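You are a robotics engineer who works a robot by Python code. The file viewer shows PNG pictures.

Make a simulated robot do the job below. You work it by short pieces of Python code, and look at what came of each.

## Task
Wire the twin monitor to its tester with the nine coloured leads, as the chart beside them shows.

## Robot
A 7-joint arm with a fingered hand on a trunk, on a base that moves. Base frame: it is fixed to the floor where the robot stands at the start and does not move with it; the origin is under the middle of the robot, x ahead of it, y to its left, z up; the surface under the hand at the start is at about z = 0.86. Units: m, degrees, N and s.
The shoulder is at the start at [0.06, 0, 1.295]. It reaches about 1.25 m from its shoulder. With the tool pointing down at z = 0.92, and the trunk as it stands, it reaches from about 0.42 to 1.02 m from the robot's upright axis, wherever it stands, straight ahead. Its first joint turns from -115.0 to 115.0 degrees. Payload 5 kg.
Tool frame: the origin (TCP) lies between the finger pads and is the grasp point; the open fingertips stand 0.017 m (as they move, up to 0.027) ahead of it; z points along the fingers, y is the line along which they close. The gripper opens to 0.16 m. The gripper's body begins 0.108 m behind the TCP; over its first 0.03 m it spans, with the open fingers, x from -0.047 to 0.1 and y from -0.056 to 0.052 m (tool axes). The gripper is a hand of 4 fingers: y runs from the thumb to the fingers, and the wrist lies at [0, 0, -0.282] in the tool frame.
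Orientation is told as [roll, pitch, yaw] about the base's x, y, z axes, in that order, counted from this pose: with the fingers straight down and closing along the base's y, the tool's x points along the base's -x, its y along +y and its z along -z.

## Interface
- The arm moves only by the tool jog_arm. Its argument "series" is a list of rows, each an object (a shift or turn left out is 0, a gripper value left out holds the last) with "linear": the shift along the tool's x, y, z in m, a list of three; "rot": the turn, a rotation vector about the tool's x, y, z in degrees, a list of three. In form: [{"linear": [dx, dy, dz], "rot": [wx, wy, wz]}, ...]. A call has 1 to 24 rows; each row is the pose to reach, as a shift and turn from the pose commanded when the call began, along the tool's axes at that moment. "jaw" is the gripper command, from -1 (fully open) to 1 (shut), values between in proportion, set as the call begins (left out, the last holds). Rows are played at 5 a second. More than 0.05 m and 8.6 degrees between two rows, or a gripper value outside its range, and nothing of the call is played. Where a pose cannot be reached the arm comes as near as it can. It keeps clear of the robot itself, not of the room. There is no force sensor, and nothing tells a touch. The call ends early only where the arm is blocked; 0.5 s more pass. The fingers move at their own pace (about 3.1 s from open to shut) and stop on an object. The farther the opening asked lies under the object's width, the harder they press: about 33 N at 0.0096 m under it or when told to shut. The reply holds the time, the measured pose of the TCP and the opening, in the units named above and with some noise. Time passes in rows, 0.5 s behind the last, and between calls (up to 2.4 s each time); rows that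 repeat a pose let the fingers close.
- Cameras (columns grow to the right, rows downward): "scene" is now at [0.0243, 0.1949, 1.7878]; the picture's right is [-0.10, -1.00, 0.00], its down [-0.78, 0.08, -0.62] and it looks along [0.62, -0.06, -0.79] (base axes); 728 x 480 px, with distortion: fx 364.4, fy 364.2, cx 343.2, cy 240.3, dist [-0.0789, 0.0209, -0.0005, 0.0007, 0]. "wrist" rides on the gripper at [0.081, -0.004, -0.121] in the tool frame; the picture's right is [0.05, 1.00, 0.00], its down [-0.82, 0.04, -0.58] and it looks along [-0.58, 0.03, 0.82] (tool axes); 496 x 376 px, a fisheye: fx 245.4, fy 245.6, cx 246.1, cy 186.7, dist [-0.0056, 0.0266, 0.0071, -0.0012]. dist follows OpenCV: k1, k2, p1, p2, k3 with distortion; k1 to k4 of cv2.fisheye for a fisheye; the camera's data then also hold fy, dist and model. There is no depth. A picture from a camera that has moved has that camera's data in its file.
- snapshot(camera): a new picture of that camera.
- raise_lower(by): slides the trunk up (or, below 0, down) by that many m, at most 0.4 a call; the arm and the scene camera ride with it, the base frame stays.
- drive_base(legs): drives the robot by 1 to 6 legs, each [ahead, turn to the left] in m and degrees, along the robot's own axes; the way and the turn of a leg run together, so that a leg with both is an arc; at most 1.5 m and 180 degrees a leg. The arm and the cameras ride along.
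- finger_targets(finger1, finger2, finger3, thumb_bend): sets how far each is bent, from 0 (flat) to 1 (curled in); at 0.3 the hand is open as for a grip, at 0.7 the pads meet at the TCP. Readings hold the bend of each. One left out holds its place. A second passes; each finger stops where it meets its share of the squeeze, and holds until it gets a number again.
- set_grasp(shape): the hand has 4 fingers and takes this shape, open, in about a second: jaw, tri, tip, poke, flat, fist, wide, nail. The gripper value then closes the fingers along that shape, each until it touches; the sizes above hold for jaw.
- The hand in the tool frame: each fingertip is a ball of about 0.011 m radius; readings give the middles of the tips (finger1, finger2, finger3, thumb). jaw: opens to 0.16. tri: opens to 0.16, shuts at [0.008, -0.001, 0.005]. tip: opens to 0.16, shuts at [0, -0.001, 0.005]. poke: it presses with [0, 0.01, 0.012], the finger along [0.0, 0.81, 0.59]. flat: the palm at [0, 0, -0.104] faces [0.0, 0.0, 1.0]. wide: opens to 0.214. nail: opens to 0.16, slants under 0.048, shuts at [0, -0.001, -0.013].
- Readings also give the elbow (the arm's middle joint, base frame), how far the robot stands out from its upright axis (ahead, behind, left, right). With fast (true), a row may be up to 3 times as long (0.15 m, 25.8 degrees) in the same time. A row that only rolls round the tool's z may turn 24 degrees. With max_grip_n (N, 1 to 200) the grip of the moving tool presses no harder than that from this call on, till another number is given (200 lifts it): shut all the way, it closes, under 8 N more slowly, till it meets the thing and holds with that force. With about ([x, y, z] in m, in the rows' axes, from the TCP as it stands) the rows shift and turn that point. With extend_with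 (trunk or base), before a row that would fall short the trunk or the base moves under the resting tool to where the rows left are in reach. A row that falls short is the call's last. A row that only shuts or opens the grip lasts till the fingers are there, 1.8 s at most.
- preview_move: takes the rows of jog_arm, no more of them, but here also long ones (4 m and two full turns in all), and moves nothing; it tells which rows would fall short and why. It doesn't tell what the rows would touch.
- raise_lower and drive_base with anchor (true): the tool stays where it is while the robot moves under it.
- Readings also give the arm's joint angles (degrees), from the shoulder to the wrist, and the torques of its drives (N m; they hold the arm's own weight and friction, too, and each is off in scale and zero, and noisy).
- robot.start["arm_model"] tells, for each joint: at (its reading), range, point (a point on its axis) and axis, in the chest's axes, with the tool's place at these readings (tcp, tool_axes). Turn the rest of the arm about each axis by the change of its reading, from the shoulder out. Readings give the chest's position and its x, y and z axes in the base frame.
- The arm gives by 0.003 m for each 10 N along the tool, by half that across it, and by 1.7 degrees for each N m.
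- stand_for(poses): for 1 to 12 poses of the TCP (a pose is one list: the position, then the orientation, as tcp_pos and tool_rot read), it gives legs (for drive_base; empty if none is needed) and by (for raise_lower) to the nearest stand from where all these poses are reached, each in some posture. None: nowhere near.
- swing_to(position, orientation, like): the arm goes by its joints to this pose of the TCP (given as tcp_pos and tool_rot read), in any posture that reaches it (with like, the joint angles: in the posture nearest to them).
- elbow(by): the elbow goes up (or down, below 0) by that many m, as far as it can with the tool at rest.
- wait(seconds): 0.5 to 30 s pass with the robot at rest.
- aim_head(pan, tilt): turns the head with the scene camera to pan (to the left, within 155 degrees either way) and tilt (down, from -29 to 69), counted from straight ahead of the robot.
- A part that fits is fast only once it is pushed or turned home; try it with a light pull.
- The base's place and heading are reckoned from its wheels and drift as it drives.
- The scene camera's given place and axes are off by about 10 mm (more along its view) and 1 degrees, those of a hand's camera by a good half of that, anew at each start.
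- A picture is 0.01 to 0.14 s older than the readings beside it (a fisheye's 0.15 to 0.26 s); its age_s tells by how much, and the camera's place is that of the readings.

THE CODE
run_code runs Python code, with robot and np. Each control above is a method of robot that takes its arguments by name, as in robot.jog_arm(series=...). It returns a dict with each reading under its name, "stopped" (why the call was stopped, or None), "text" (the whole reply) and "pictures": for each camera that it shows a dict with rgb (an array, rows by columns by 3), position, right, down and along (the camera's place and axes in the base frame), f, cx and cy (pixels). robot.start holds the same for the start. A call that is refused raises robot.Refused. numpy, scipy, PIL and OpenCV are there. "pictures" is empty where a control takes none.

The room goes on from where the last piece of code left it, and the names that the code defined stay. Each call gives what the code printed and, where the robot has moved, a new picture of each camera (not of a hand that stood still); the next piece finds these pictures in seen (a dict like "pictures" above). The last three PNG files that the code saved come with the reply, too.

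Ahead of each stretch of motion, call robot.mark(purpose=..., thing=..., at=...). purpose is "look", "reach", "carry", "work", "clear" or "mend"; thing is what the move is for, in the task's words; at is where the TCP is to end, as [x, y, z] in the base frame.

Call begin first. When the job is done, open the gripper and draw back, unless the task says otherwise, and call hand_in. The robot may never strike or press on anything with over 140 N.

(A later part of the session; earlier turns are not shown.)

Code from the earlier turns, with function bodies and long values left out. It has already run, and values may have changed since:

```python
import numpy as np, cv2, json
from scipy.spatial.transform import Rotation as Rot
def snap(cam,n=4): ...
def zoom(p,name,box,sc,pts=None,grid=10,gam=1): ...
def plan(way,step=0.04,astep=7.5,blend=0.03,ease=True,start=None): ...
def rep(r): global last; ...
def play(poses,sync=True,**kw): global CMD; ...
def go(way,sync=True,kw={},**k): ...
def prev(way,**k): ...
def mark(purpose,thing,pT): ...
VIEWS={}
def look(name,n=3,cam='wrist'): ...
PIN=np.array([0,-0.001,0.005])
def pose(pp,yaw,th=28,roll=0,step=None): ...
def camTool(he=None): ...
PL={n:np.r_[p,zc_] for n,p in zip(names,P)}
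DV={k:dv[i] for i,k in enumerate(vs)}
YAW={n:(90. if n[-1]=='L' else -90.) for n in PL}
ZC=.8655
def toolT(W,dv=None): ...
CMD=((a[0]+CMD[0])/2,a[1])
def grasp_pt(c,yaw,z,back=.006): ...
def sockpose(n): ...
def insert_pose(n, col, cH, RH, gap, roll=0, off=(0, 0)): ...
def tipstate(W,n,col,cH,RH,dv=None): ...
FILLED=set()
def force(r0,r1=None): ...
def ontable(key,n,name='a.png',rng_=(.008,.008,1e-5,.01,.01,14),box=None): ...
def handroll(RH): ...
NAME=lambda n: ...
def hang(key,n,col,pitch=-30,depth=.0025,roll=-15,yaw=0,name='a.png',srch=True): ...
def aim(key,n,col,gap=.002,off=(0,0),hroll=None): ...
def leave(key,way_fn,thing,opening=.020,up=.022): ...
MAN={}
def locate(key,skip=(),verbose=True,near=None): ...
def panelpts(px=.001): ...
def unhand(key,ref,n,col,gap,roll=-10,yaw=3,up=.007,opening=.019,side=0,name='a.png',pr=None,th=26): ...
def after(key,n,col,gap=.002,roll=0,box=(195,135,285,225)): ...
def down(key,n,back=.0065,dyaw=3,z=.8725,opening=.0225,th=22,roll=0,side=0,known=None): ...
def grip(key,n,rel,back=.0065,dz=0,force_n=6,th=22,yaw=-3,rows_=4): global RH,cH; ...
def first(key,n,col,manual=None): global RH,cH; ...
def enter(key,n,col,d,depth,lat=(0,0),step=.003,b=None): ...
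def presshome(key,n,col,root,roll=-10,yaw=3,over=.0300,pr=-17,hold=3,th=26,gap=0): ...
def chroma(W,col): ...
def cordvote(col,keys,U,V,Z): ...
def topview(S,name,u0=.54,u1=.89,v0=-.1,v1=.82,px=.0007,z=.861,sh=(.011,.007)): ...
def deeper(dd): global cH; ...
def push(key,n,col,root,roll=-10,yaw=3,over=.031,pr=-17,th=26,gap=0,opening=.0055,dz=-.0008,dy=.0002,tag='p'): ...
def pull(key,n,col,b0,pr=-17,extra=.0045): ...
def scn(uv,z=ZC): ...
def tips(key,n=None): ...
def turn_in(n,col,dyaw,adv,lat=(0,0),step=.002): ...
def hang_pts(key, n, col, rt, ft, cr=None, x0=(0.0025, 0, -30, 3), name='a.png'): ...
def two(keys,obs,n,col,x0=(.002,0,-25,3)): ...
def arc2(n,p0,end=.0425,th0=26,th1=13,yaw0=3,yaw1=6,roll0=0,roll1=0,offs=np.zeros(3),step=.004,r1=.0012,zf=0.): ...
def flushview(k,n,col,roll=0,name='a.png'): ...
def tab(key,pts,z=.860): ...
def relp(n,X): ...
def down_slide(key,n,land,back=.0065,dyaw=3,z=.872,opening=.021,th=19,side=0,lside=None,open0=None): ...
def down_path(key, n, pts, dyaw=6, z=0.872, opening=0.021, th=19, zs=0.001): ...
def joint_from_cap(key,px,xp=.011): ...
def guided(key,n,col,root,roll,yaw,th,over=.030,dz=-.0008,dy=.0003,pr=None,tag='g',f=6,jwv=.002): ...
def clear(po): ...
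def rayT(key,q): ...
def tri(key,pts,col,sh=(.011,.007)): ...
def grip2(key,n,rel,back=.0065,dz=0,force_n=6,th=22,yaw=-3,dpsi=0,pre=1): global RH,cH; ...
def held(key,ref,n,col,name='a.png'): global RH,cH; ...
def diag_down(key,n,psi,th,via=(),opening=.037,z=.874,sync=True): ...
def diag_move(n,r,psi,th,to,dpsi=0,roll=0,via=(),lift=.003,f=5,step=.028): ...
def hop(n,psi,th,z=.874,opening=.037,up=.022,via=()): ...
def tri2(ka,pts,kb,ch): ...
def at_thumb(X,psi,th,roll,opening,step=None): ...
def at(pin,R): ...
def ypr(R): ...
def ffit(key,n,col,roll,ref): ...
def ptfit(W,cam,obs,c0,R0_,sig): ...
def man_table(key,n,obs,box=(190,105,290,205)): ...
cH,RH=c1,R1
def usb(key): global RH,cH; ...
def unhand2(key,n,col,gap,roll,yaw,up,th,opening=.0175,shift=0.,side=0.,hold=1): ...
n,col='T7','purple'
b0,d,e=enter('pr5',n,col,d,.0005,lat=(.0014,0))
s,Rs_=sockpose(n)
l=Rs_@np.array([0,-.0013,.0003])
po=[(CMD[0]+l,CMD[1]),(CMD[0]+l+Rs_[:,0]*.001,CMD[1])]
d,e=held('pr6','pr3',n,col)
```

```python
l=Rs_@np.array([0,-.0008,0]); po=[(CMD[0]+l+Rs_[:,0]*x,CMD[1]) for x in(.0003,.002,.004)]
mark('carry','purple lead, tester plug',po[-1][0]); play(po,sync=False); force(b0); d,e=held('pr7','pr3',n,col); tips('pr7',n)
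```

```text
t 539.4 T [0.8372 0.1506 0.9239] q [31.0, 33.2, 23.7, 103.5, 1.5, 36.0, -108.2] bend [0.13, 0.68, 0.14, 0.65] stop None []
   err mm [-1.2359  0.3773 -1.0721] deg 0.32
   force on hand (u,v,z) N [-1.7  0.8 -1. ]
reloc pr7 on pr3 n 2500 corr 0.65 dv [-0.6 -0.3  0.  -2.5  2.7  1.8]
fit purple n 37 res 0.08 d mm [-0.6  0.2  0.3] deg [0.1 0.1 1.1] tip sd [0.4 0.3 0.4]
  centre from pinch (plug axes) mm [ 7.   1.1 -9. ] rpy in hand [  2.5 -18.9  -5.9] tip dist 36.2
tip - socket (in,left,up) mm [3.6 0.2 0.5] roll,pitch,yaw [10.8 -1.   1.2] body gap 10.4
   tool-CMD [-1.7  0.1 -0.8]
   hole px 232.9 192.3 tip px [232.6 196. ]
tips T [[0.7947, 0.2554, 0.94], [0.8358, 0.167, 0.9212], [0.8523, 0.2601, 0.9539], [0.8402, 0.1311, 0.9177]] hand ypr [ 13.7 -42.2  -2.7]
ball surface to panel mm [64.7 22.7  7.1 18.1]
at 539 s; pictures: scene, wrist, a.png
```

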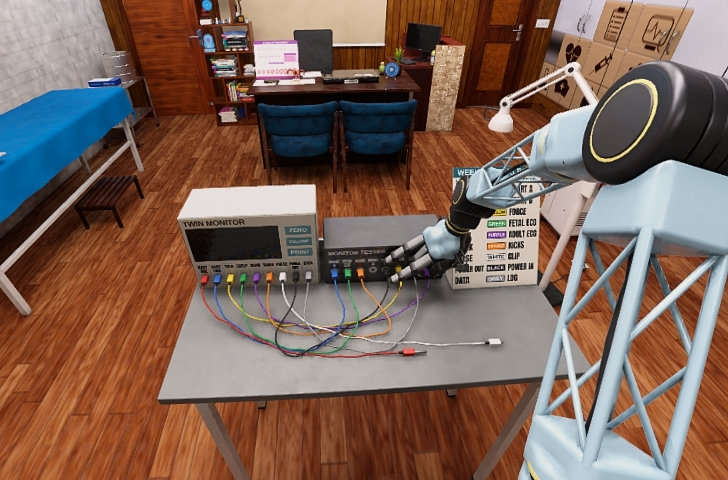

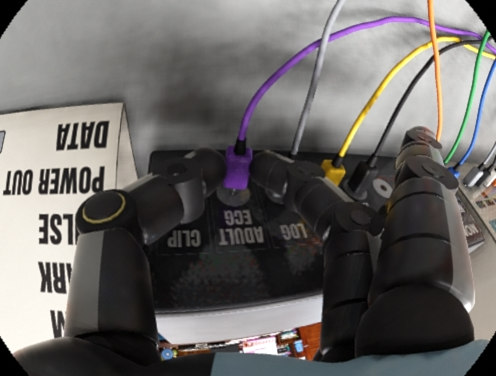

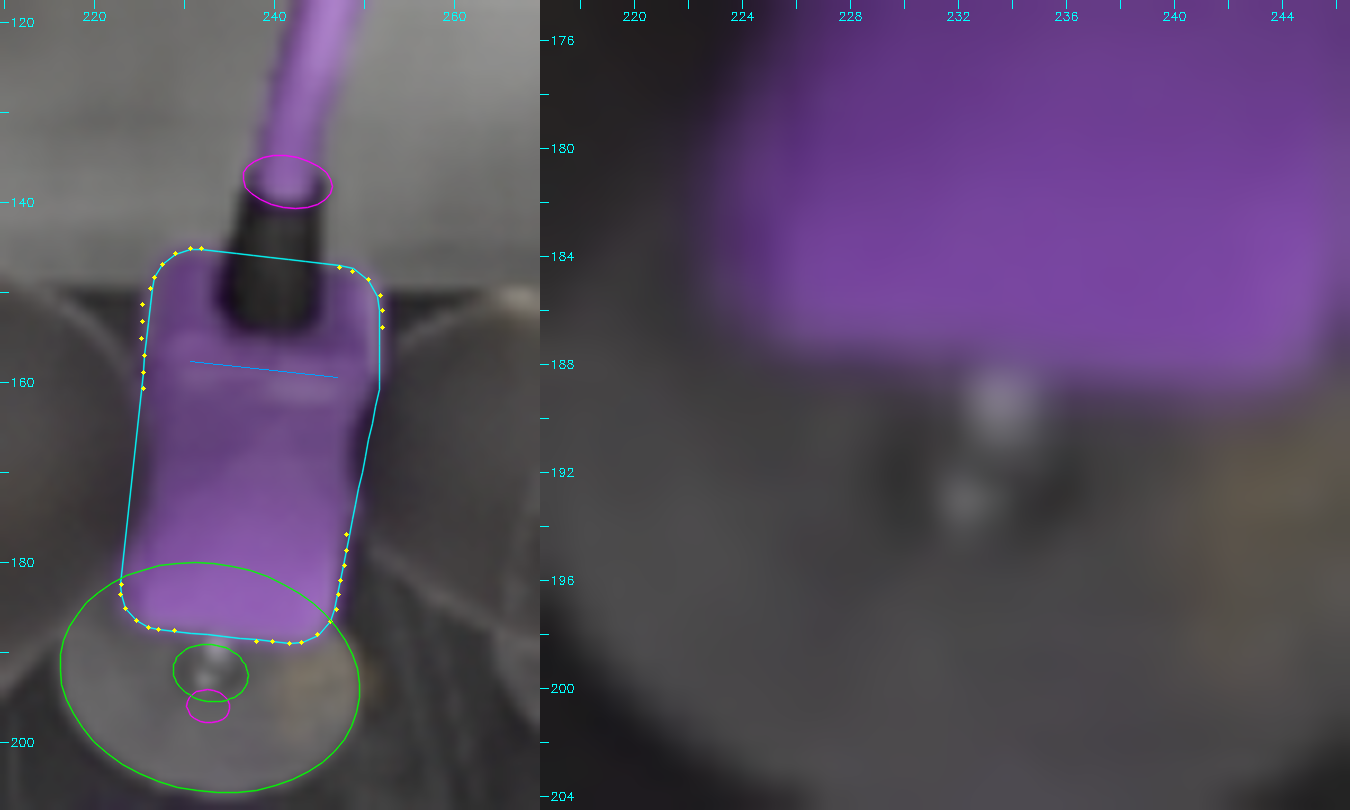

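```python
l=Rs_@np.array([0,.0002,0]); po=[(CMD[0]+l+Rs_[:,0]*x,CMD[1]) for x in(.002,.004)]
mark('carry','purple lead, tester plug',po[-1][0]); play(po,sync=False); force(b0); d,e=held('pr8','pr3',n,col); tips('pr8',n)
```

```text
t 540.2 T [0.8414 0.1505 0.9263] q [30.7, 33.5, 23.6, 102.7, 1.4, 36.4, -107.9] bend [0.17, 0.68, 0.21, 0.66] stop None []
   err mm [-1.08    0.0925  1.3279] deg 0.35
   force on hand (u,v,z) N [-3.9 -0.1 -0.1]
reloc pr8 on pr3 n 2500 corr 0.58 dv [-0.4 -0.7 -0.   0.8 -0.2  2.2]
fit purple n 39 res 0.2 d mm [-0.7  0.   0.2] deg [-0.7  0.3 -0.6] tip sd [0.4 0.3 0.4]
  centre from pinch (plug axes) mm [ 6.6  1.5 -8.4] rpy in hand [  2.  -18.5  -6.6] tip dist 36.6
tip - socket (in,left,up) mm [6.8 0.  0.9] roll,pitch,yaw [10.2 -0.6  0.7] body gap 7.2
   tool-CMD [-1.8 -0.  -0.4]
   hole px 233.4 188.2 tip px [232.4 195.3]
tips T [[0.7999, 0.251, 0.9354], [0.8402, 0.1672, 0.9217], [0.8589, 0.2529, 0.948], [0.8431, 0.131, 0.9172]] hand ypr [ 13.8 -42.3  -2.8]
ball surface to panel mm [59.4 18.3  0.4 15.1]
at 540 s; pictures: scene, wrist, a.png
```

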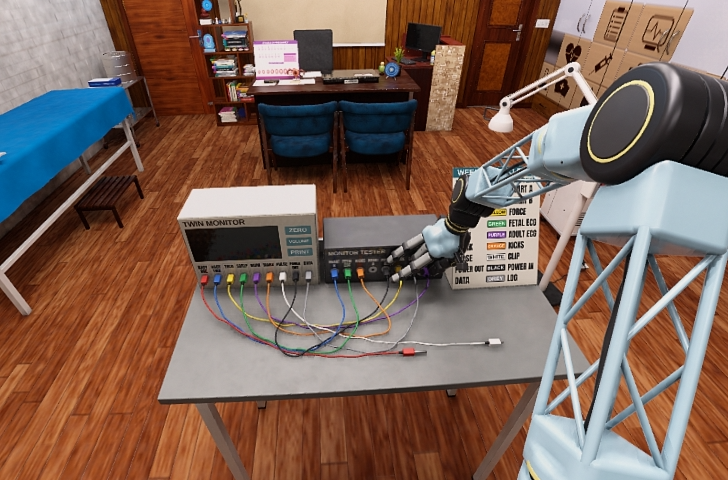

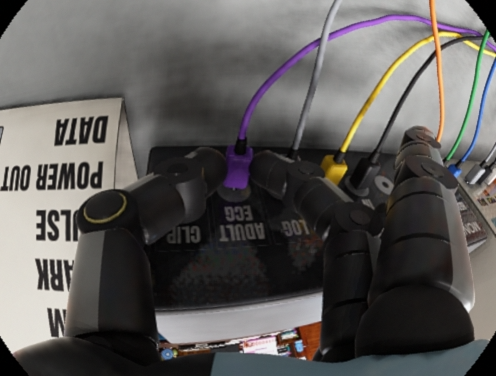

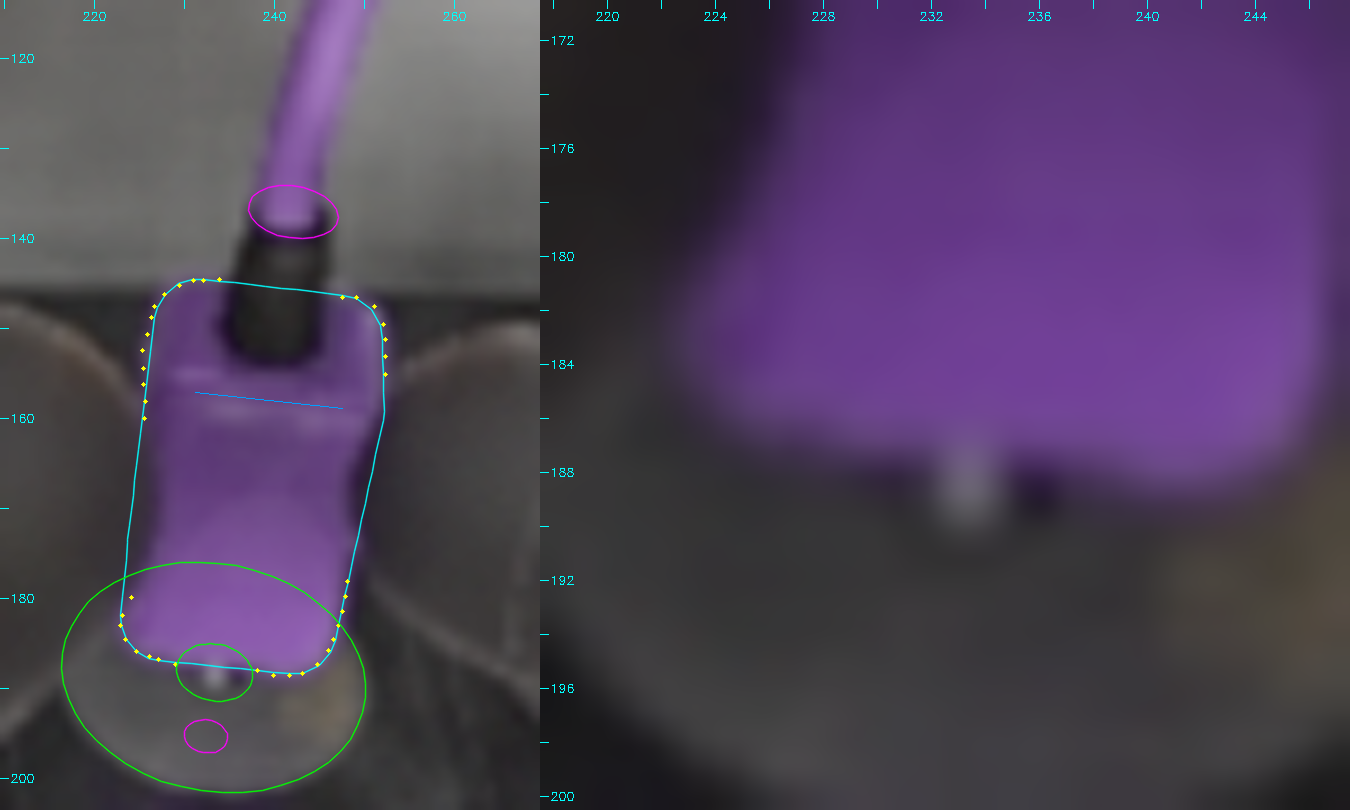

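```python
unhand2('pr8',n,col,.0075,roll=9,yaw=5,up=-.002,th=18,opening=.018,shift=-.0008,side=0); force(b0)
x=hang('pr8u',n,col,pitch=-4,depth=.006,roll=10,name='b.png')
```

```text
t 542.3 T [0.82   0.151  0.9146] q [32.7, 30.7, 24.6, 110.7, 2.7, 26.1, -108.4] bend [0.02, 0.66, 0.02, 0.65] stop None []
   err mm [ 0.0891 -0.7375  0.5186] deg 0.17
reloc pr8u on pr3 n 2500 corr 0.65 dv [-1.2  0.2  0.5  0.6  1.7  0.1]
pinch-socket [-49.2  -0.   -2.2] tool-CMD [-1.2  0.5 -0.5]
   force on hand (u,v,z) N [-0.7 -0.3  2.8]
  hang: pin in 6.6 mm, roll 9.0 pitch -3.8 yaw -1.7 off [-0.1  0.8] cord root - socket [-44.    1.6  -2.1] n 55
at 542 s; pictures: scene, wrist, a.png, b.png
```

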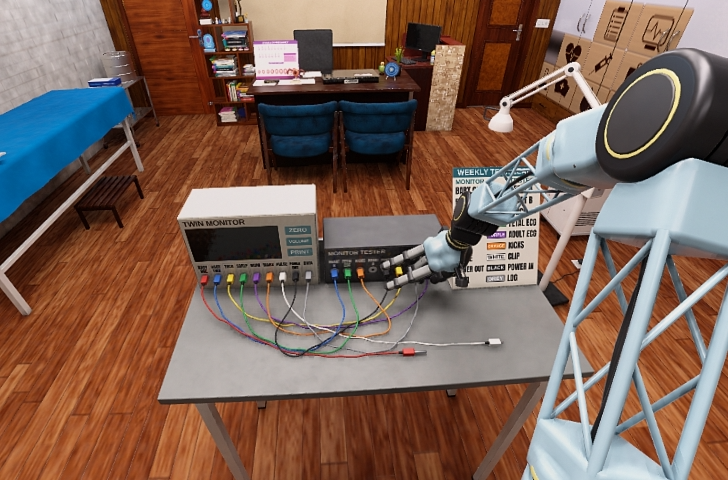

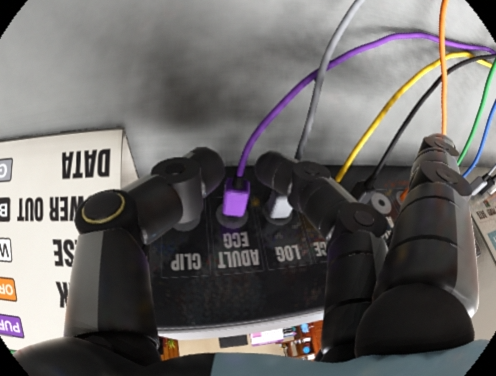

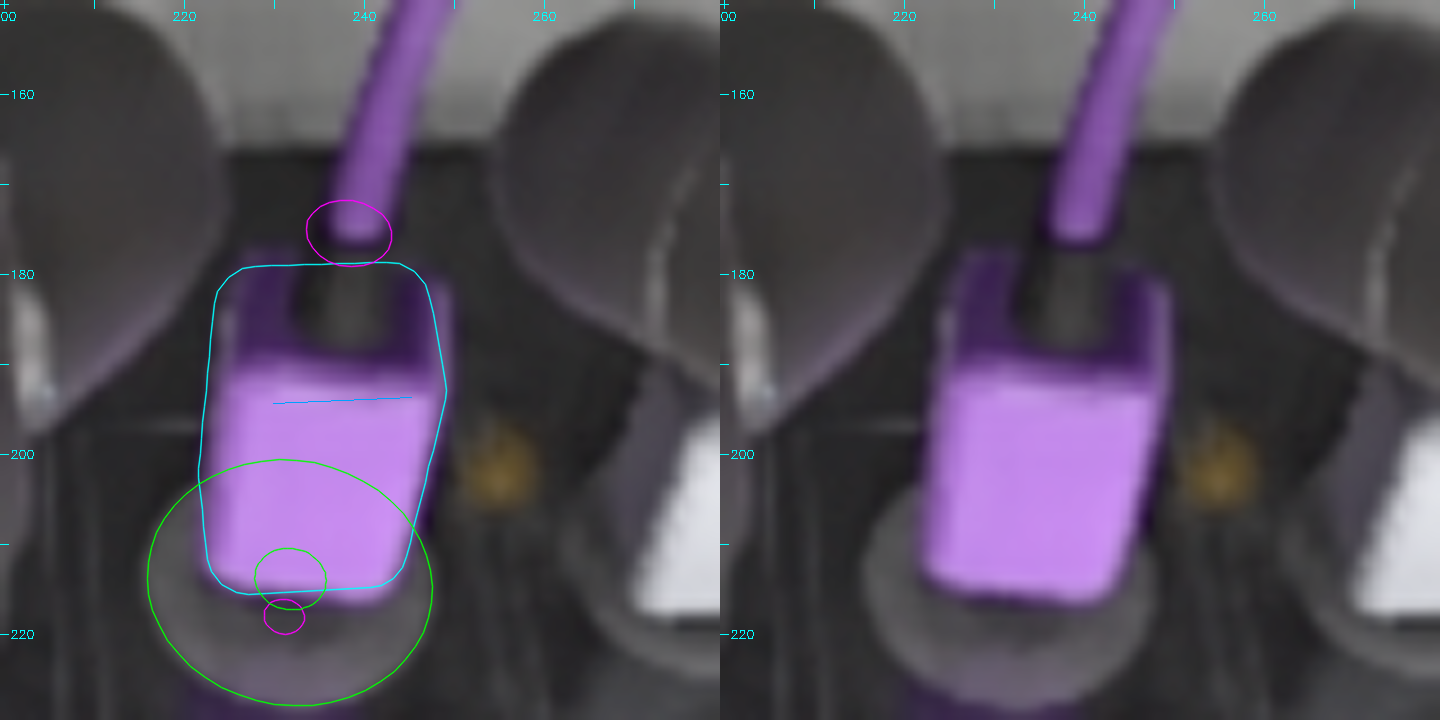

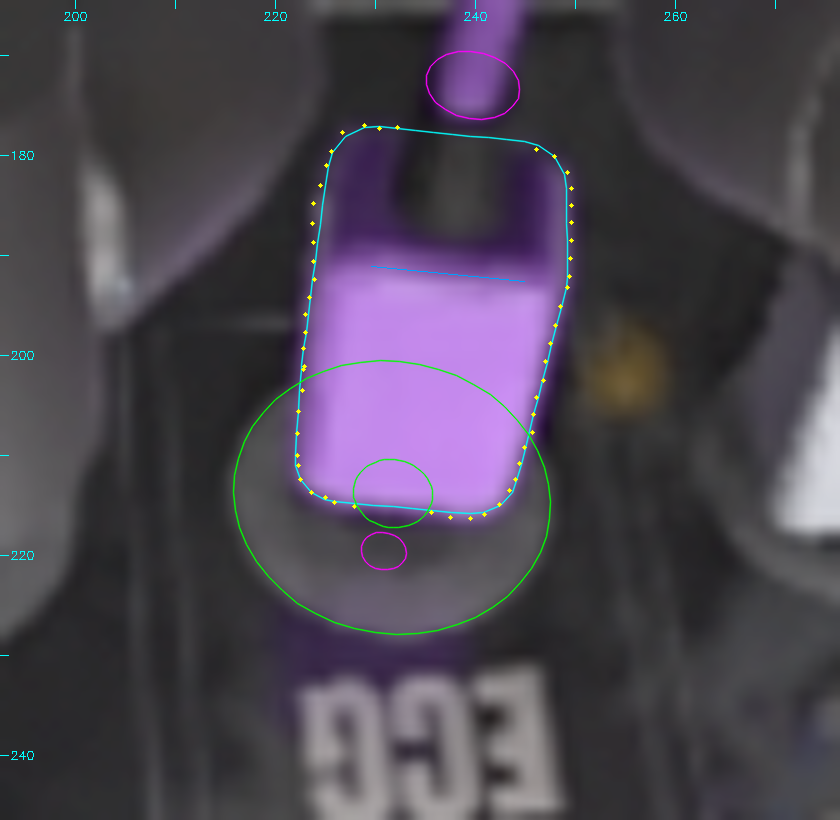

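```python
s,_=sockpose(n); root=s+[-.044,.0016,-.0025]
b0=guided('pr8u',n,col,root,9,5,18,over=.0295,dz=-.0006,pr=9); flushview('pr8ug',n,col,roll=9,name='b.png'); tips('pr8ug',n)
```

```text
t 544.4 T [0.8315 0.1508 0.9165] q [31.4, 31.8, 23.8, 108.3, 2.0, 27.6, -107.3] bend [0.24, 0.7, 0.22, 0.69] stop None []
   err mm [-6.9186 -1.3785  0.9742] deg 0.64
   force on hand (u,v,z) N [-22.5  -0.7   5.2]
   tool-CMD [-7.  -0.5 -0.9] pinch-socket [-36.6  -0.6  -1.2] tips 25.8
   pr8ug front face (in,left,up) [ 0.3 -0.3 -0. ] rpy [ 9.3 -0.2  0.1]
tips T [[0.7952, 0.2485, 0.9179], [0.8319, 0.1627, 0.9096], [0.8526, 0.2519, 0.9357], [0.8337, 0.1368, 0.9088]] hand ypr [ 12.8 -46.6  -4.7]
ball surface to panel mm [64.1 26.6  6.7 24.6]
at 544 s; pictures: scene, wrist, a.png, b.png
```

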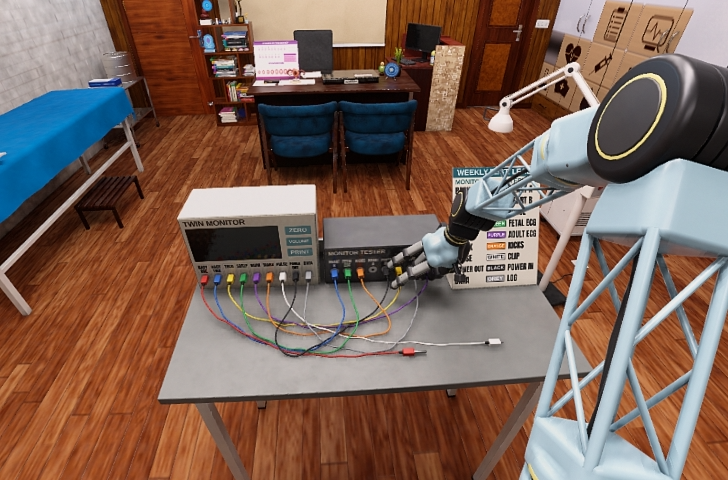

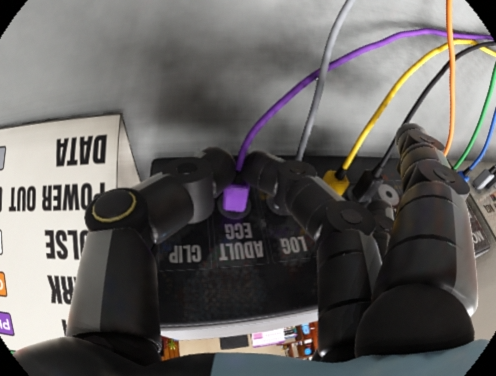

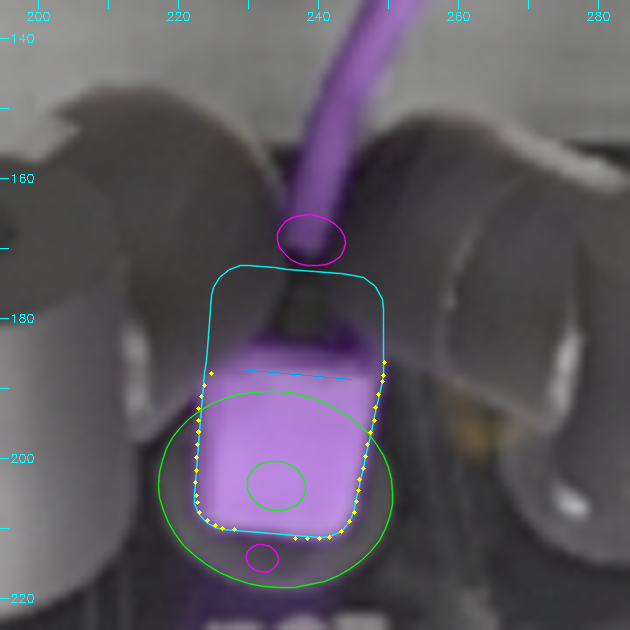

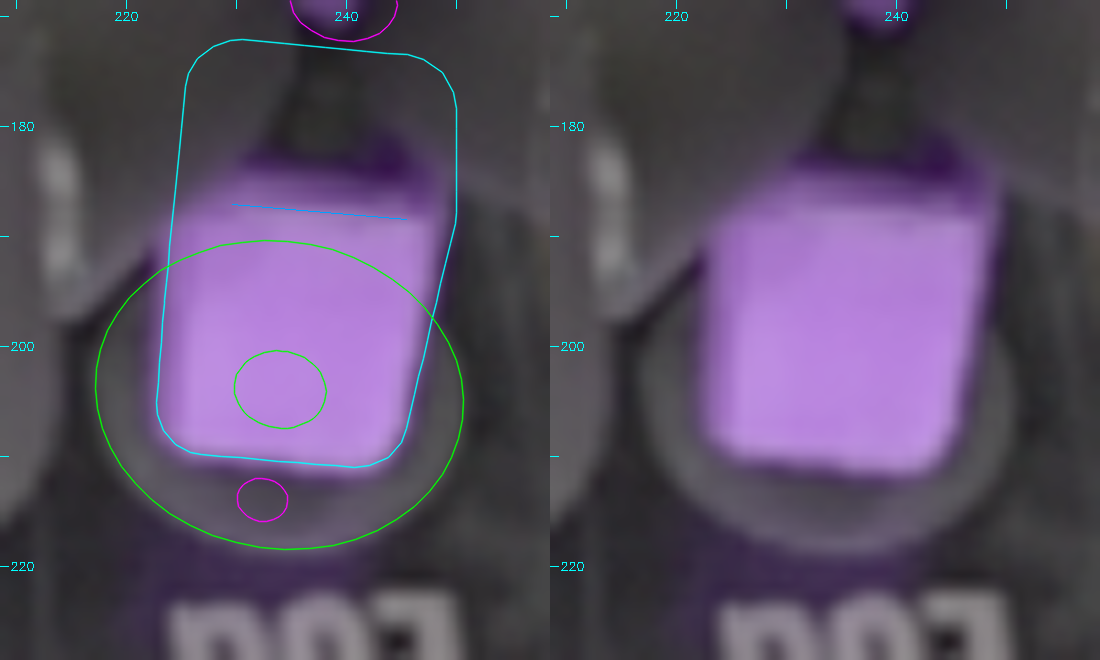

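```python
pull('pr8ug',n,col,b0,pr=9,extra=.0038)
S=snap('scene',6); topview(S,'c.png',u0=.53,u1=.89,v0=-.1,v1=.6,px=.0005)
```

```text
t 545.3 T [0.8291 0.1528 0.9164] q [32.0, 31.3, 24.3, 109.4, 2.3, 26.5, -107.7] bend [0.27, 0.7, 0.26, 0.69] stop None []
   err mm [1.5093 0.5891 0.8742] deg 0.28
   force on hand (u,v,z) N [10.3  1.3 -3.4]
   tool-CMD [ 2.3  0.4 -0.6] pinch-socket [-38.    0.3  -0.9] tips 25.8
   pr8ugq front face (in,left,up) [ 0.5 -0.1  0.1] rpy [ 9.2 -0.1 -0.3]
at 545 s; pictures: scene, wrist, a.png, c.png
```

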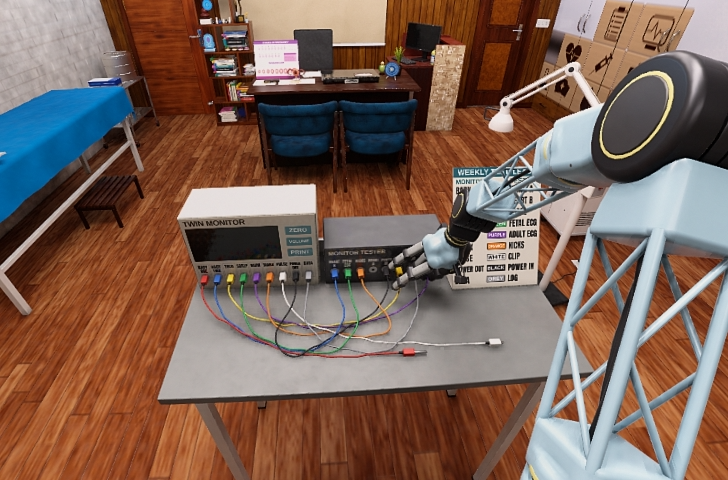

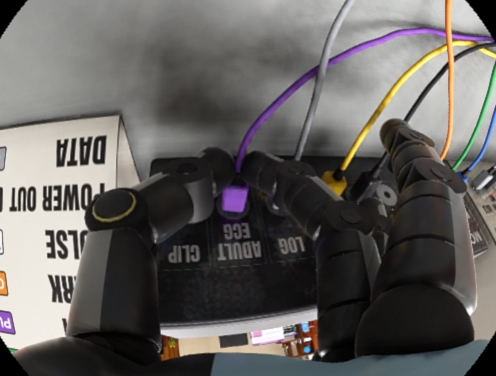

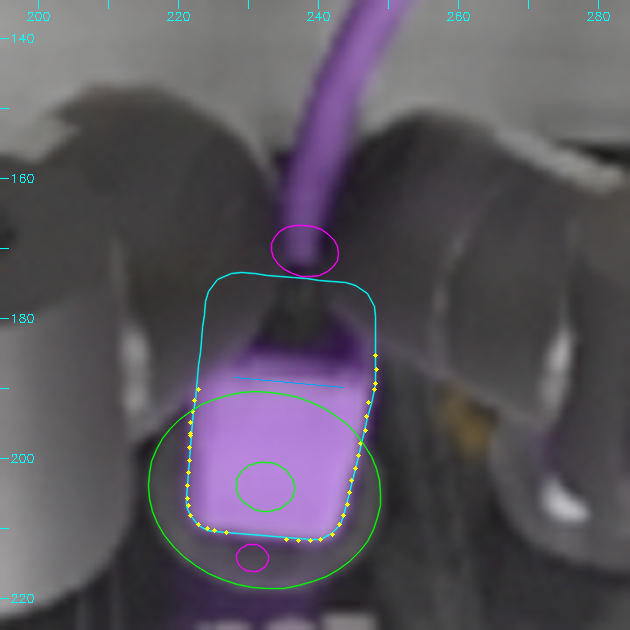

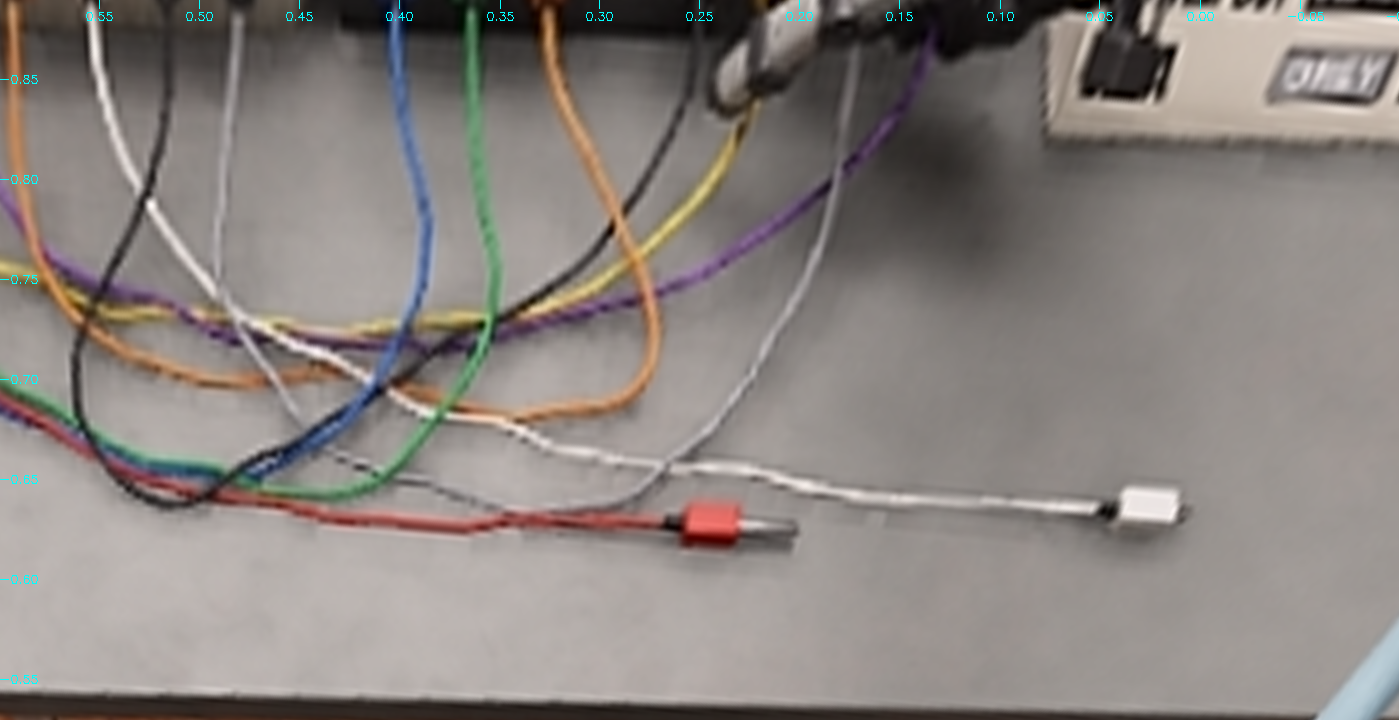

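```python
FILLED.add('T7'); PL['whiteR']=np.array([.632,.025,ZC]); YAW['whiteR']=-91
g=grasp_pt(PL['whiteR'],-91,.8915,.009)
WAY=[pose([.785,.135,.948],-6,19,6),pose([.700,.080,.940],-45,20,2),pose([.638,.040,.915],-80,20,0,step=.03),pose(g,-83.5,20,1,step=.015)]
w=[(CMD[0]+[0,0,.022],CMD[1],.012)]+WAY; clear(plan(w)); prev(w)
for px in[(172,168),(104,208)]: print(joint_from_cap('pr8',px))
leave('pr8ugq',WAY,NAME('whiteR'),opening=.020)
W=look('wr1',n=6); DV['wr1']=np.zeros(6); ontable('wr1','whiteR',rng_=(.006,.006,1e-5,.01,.01,8)); tips('wr1'); zoom(W,'b.png',(190,105,290,205),10,gam=1.6)
```

```text
panel clearance mm [14 16 22 33 39 41 43 46 51 56 61 68 50 59 65 67 67] 
lowest [0.9   0.91  0.921 0.931 0.934 0.933 0.932 0.93  0.929 0.926 0.922 0.916 0.911 0.905 0.896 0.884 0.88 ]
17 rows
every row is in reach
fingertips at the last pose, as now bent (base frame): [[0.684, -0.245, 0.884], [0.595, -0.244, 0.89], [0.667, -0.299, 0.904], [0.572, -0.236, 0.892]]
[ 0.     -0.0352 -0.0137]
[ 0.     -0.0594 -0.0477]
18 rows
t 549.2 T [0.6317 0.0367 0.8967] q [-15.8, 23.8, -33.3, 128.9, -14.2, 23.3, -7.6] bend [0.02, 0.65, 0.01, 0.65] stop None []
   err mm [-1.1544  0.9405  0.4848] deg 0.11
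fit white n 51 res 0.16 d mm [ 0.2 -0.1 -0.6] deg [0.9 0.2 0.6] tip sd [0.5 0.2 0.4]
   whiteR [0.6322 0.0249 0.8643] -91.4 pinch [0.6324 0.0336 0.8903] tool-CMD [ 0.2 -0.4 -1.2] 0.15
tips T [[0.7533, 0.0826, 0.9005], [0.6541, 0.0359, 0.8895], [0.7596, 0.0264, 0.922], [0.6107, 0.0317, 0.8905]] hand ypr [  1.7 -50.1 -84.9]
at 549 s; pictures: scene, wrist, a.png, b.png
```

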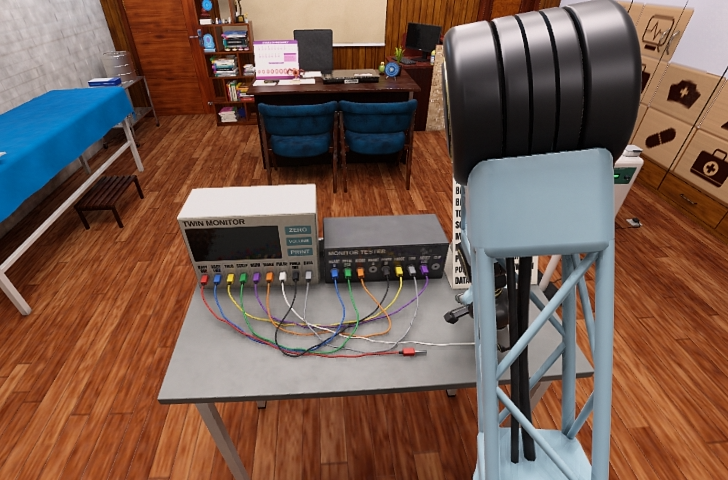

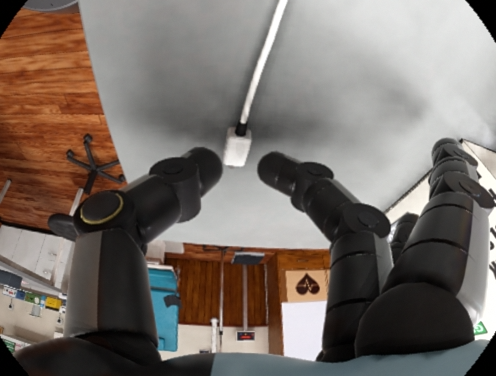

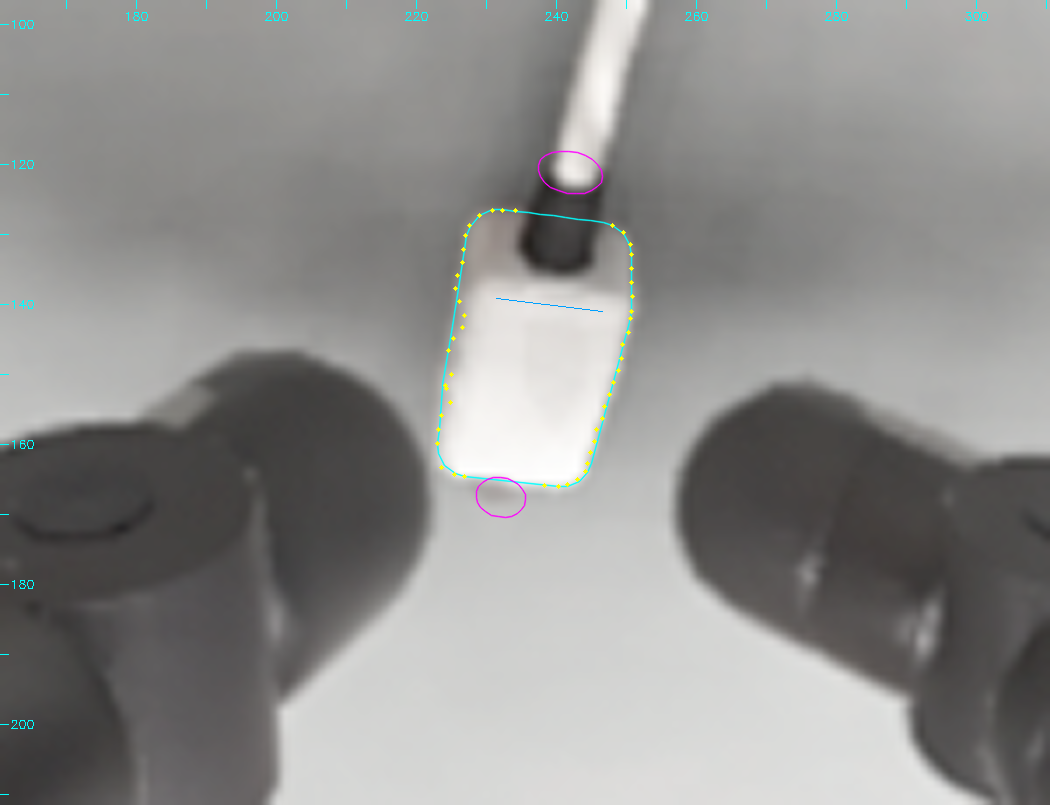

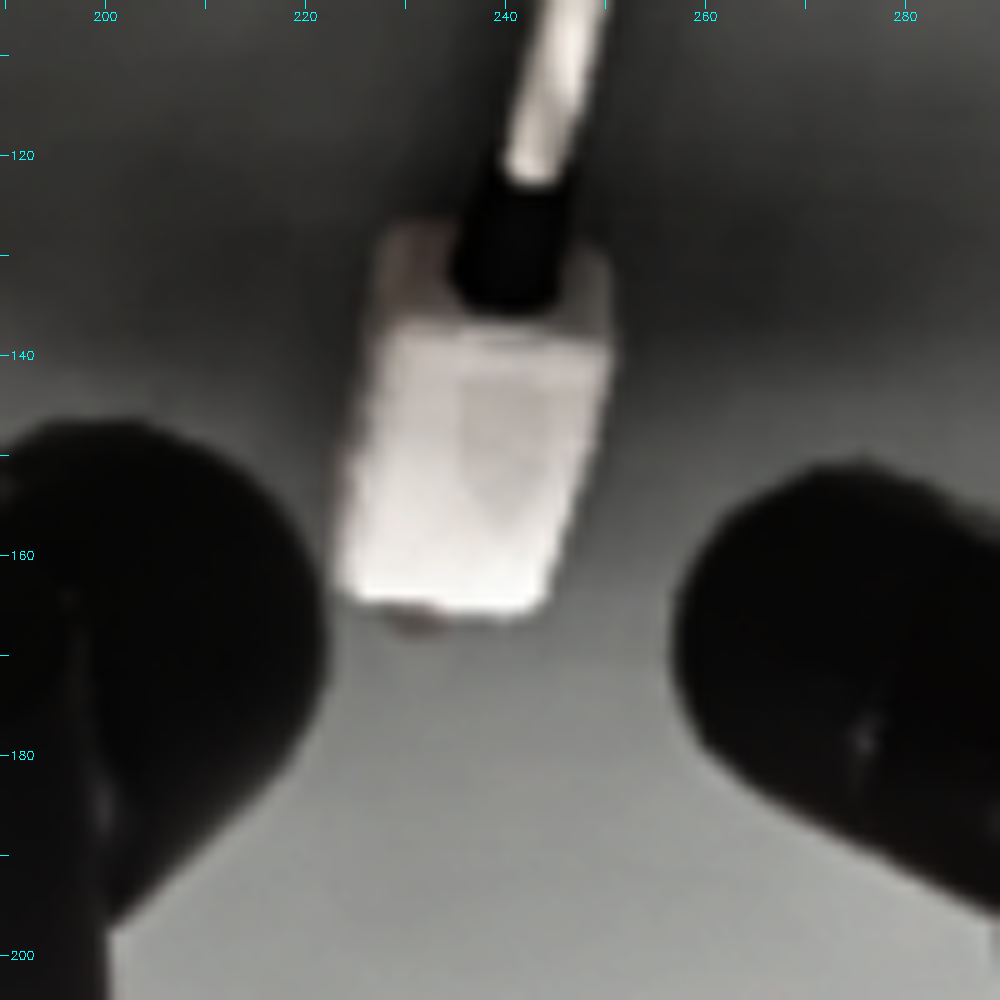

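```python
rel=down('wr1','whiteR',back=.009,dyaw=8,z=.872,opening=.022,th=17,roll=1)
```

```text
t 550.8 T [0.6311 0.0373 0.8792] q [-9.9, 24.5, -28.3, 128.5, -10.4, 22.8, -12.5] bend [0.02, 0.65, 0.01, 0.64] stop None []
   err mm [-2.0932  1.8544  2.4018] deg 0.28
   force on hand (u,v,z) N [-3.1 -1.6  9.3]
fit white n 58 res 0.17 d mm [-2.6 -0.4  2.1] deg [-1.4 -1.1 -1.2] tip sd [0.5 0.1 0.4]
   whiteR [0.6323 0.0261 0.867 ] -93.0 pinch [0.6311 0.0356 0.8751] tool-CMD [-1.4  1.6  3.1] 0.25
   plug from pinch (fwd,left,up) [ 9.4  1.7 -8.1] bend [0.02, 0.65, 0.01, 0.64]
at 551 s; pictures: scene, wrist, a.png
```

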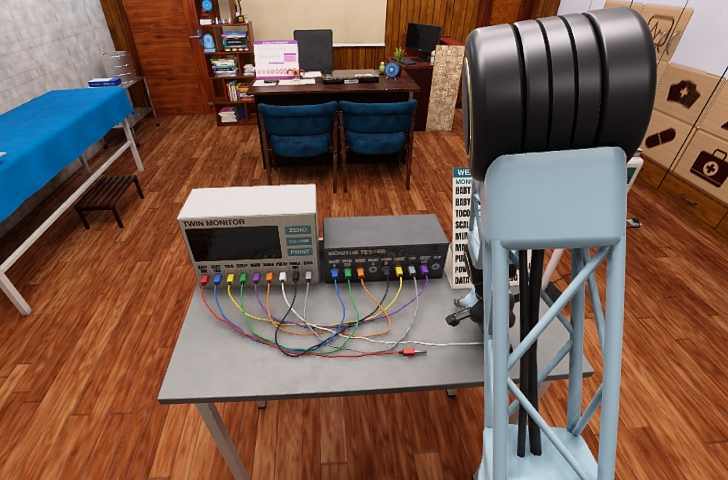

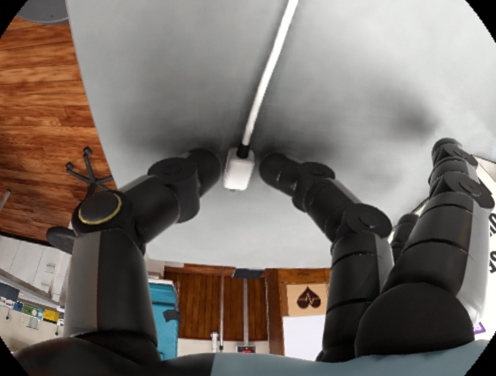

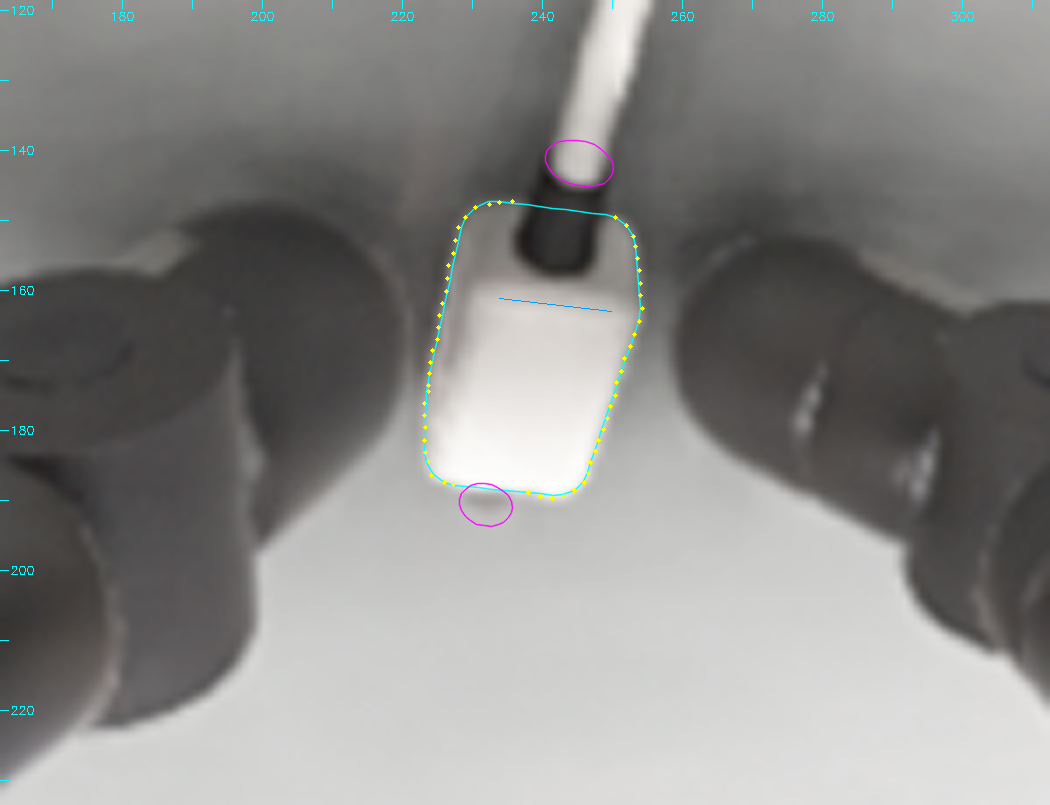

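```python
rel=np.array([.0115,.0013,0]); grip2('wr2','whiteR',rel,back=.009,dz=0.0002,th=17,yaw=-8); print(last['fingertips'])
W=VIEWS['wr2']; DV['wr2']=np.zeros(6); a=toolT(W,DV['wr2']); print('fit centre z on table',(a[0]+a[1]@cH).round(4),Rot.from_matrix(a[1]@RH).as_euler('xyz',degrees=True).round(1))
```

```text
t 552.1 T [0.633  0.0349 0.881 ] q [-9.6, 24.6, -28.1, 128.2, -10.2, 22.9, -12.8] bend [0.07, 0.68, 0.07, 0.66] stop None []
   err mm [-1.3386  2.0119  4.0018] deg 0.26
   force on hand (u,v,z) N [-0.3  0.6 -3.2]
fit white n 29 res 0.12 d mm [-2.3 -0.1  1.8] deg [ 1.2 -0.5 -0.7] tip sd [0.8 0.3 0.5]
  centre from pinch (plug axes) mm [ 6.8  0.9 -6.3] rpy in hand [  3.2 -13.4  -8.9] tip dist 35.0
[[0.0307, 0.1184, -0.0098], [-0.0002, 0.0151, 0.0065], [-0.0306, 0.1178, -0.009], [0.0012, -0.0199, 0.0042]]
fit centre z on table [0.6322 0.0274 0.868 ] [  2.   -0.2 -91.9]
at 552 s; pictures: scene, wrist, a.png
```

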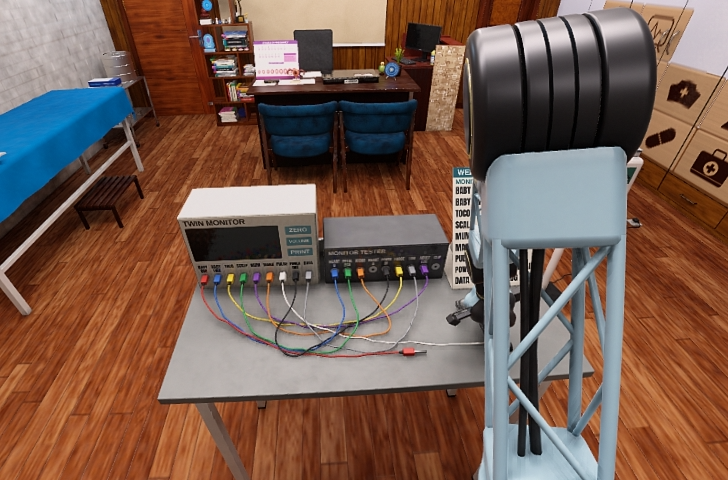

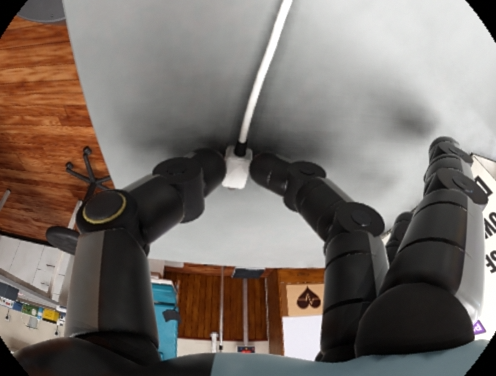

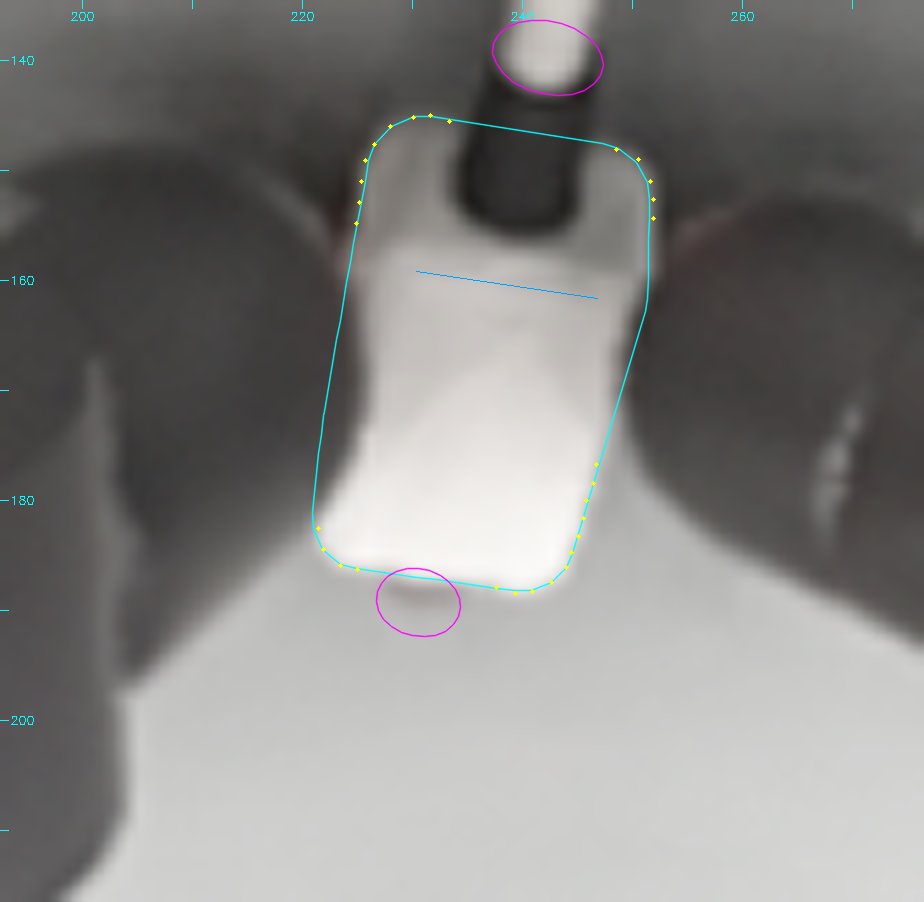

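```python
def debias(c,R,dn=.0093):
    m=np.array([0,c[1],.0053]); L=c-camTool()[0]; L/=np.linalg.norm(L); t=(-dn-R[:,2]@(c-m))/(R[:,2]@L); print('   LOS shift mm',round(t*1000,1)); return c+t*L
cW0=cH.copy(); cH=debias(cH,RH)
TH=17; n,col='T8','white'
tgt=insert_pose(n,col,cH,RH,.006,roll=7+handroll(RH)); print(tgt[0]+tgt[1]@PIN,ypr(tgt[1]))
way=[(CMD[0]+[0,0,.010],CMD[1],.005),pose([.640,.042,.912],-80,17,3,step=.015),pose([.700,.072,.940],-42,17,7),pose([.783,.106,.930],0,17,8),(tgt[0]+[-.012,-.001,.002],tgt[1],.018),(tgt[0],tgt[1],.008)]
def chartclear(po,pts=((0,-.019,.004),(0,-.035,-.014),(0,-.0594,-.0477),(-.038,-.045,-.11),(-.03,.10,.003),(-.03,.124,-.015))):
    out=[]
    for p,R in po:
        X=p+np.array(pts)@R.T; dn=(.828+(X[:,2]-.858)*.466-X[:,0])*.906; dv_=np.maximum(0,X[:,1]-.072); out.append((np.hypot(np.maximum(dn,0),dv_)-.012).min())
    print('chart clearance mm',(np.array(out)*1000).round().astype(int))
po=plan(way); chartclear(po); chartclear([(tgt[0]+[.012,0,0],tgt[1])]); prev(way)
```

```text
LOS shift mm 4.1
[0.83   0.115  0.9204] [ 8.2 17.9  9. ]
chart clearance mm [ 69  71  73  77  80  77  72  73  77  82  88  94 102  96  81  66  51  37  27  21  19]
chart clearance mm [8]
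21 rows
every row is in reach
fingertips at the last pose, as now bent (base frame): [[0.802, -0.13, 0.946], [0.803, -0.237, 0.923], [0.855, -0.151, 0.963], [0.792, -0.27, 0.92]]
at 552 s; pictures: scene, wrist
```

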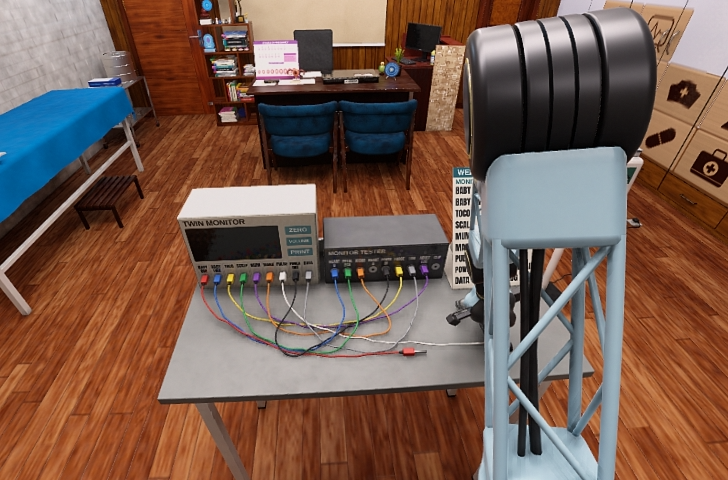

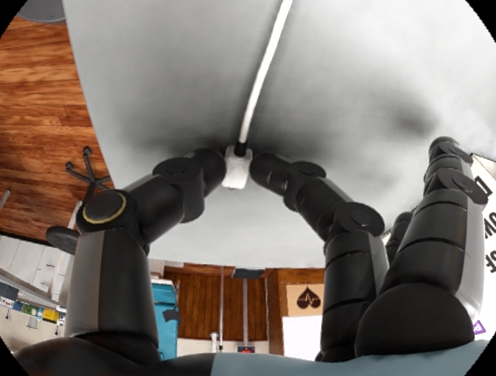

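```python
b=last; mark('carry','white lead, tester plug',way[-1][0]); go(way,sync=False); force(b)
cH=cW0; d,e=first('wr3',n,col); cW0=cH.copy(); cH=debias(cH,RH); d,e=tipstate(VIEWS['wr3'],n,col,cH,RH,DV['wr3']); tips('wr3',n); zoom(VIEWS['wr3'],'b.png',(210,175,255,210),25,gam=.8,grid=2)
```

```text
t 556.6 T [0.827  0.116  0.9263] q [34.4, 31.2, 22.7, 107.2, 7.6, 30.6, -118.4] bend [0.16, 0.67, 0.16, 0.66] stop None []
   err mm [-1.4253  0.9693  1.0426] deg 0.43
   force on hand (u,v,z) N [  3.3  -3.2 -11.3]
locate ['T3', 'T8'] dv [-1.6  0.3 -0.8  1.2  5.4  4.7] res px 0.12
fit white n 29 res 0.15 d mm [-0.3 -0.6 -0.4] deg [-3.  -0.9 -1.1] tip sd [0.7 0.3 0.6]
  centre from pinch (plug axes) mm [ 6.7  1.1 -6.4] rpy in hand [  2.2 -16.2  -7.7] tip dist 35.6
tip - socket (in,left,up) mm [-11.7   1.2   4.1] roll,pitch,yaw [ 9.8 -2.7  0.8] body gap 21.2
   tool-CMD [-2.2  1.2 -0.2]
   LOS shift mm 4.2
tip - socket (in,left,up) mm [-8.6  2.   1.4] roll,pitch,yaw [ 9.8 -2.7  0.8] body gap 18.1
tips T [[0.781, 0.2198, 0.937], [0.825, 0.1327, 0.9221], [0.839, 0.2243, 0.955], [0.8291, 0.0976, 0.9175]] hand ypr [ 13.7 -46.8  -1.9]
ball surface to panel mm [78.  33.3 20.1 28.9]
at 557 s; pictures: scene, wrist, a.png, b.png
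```

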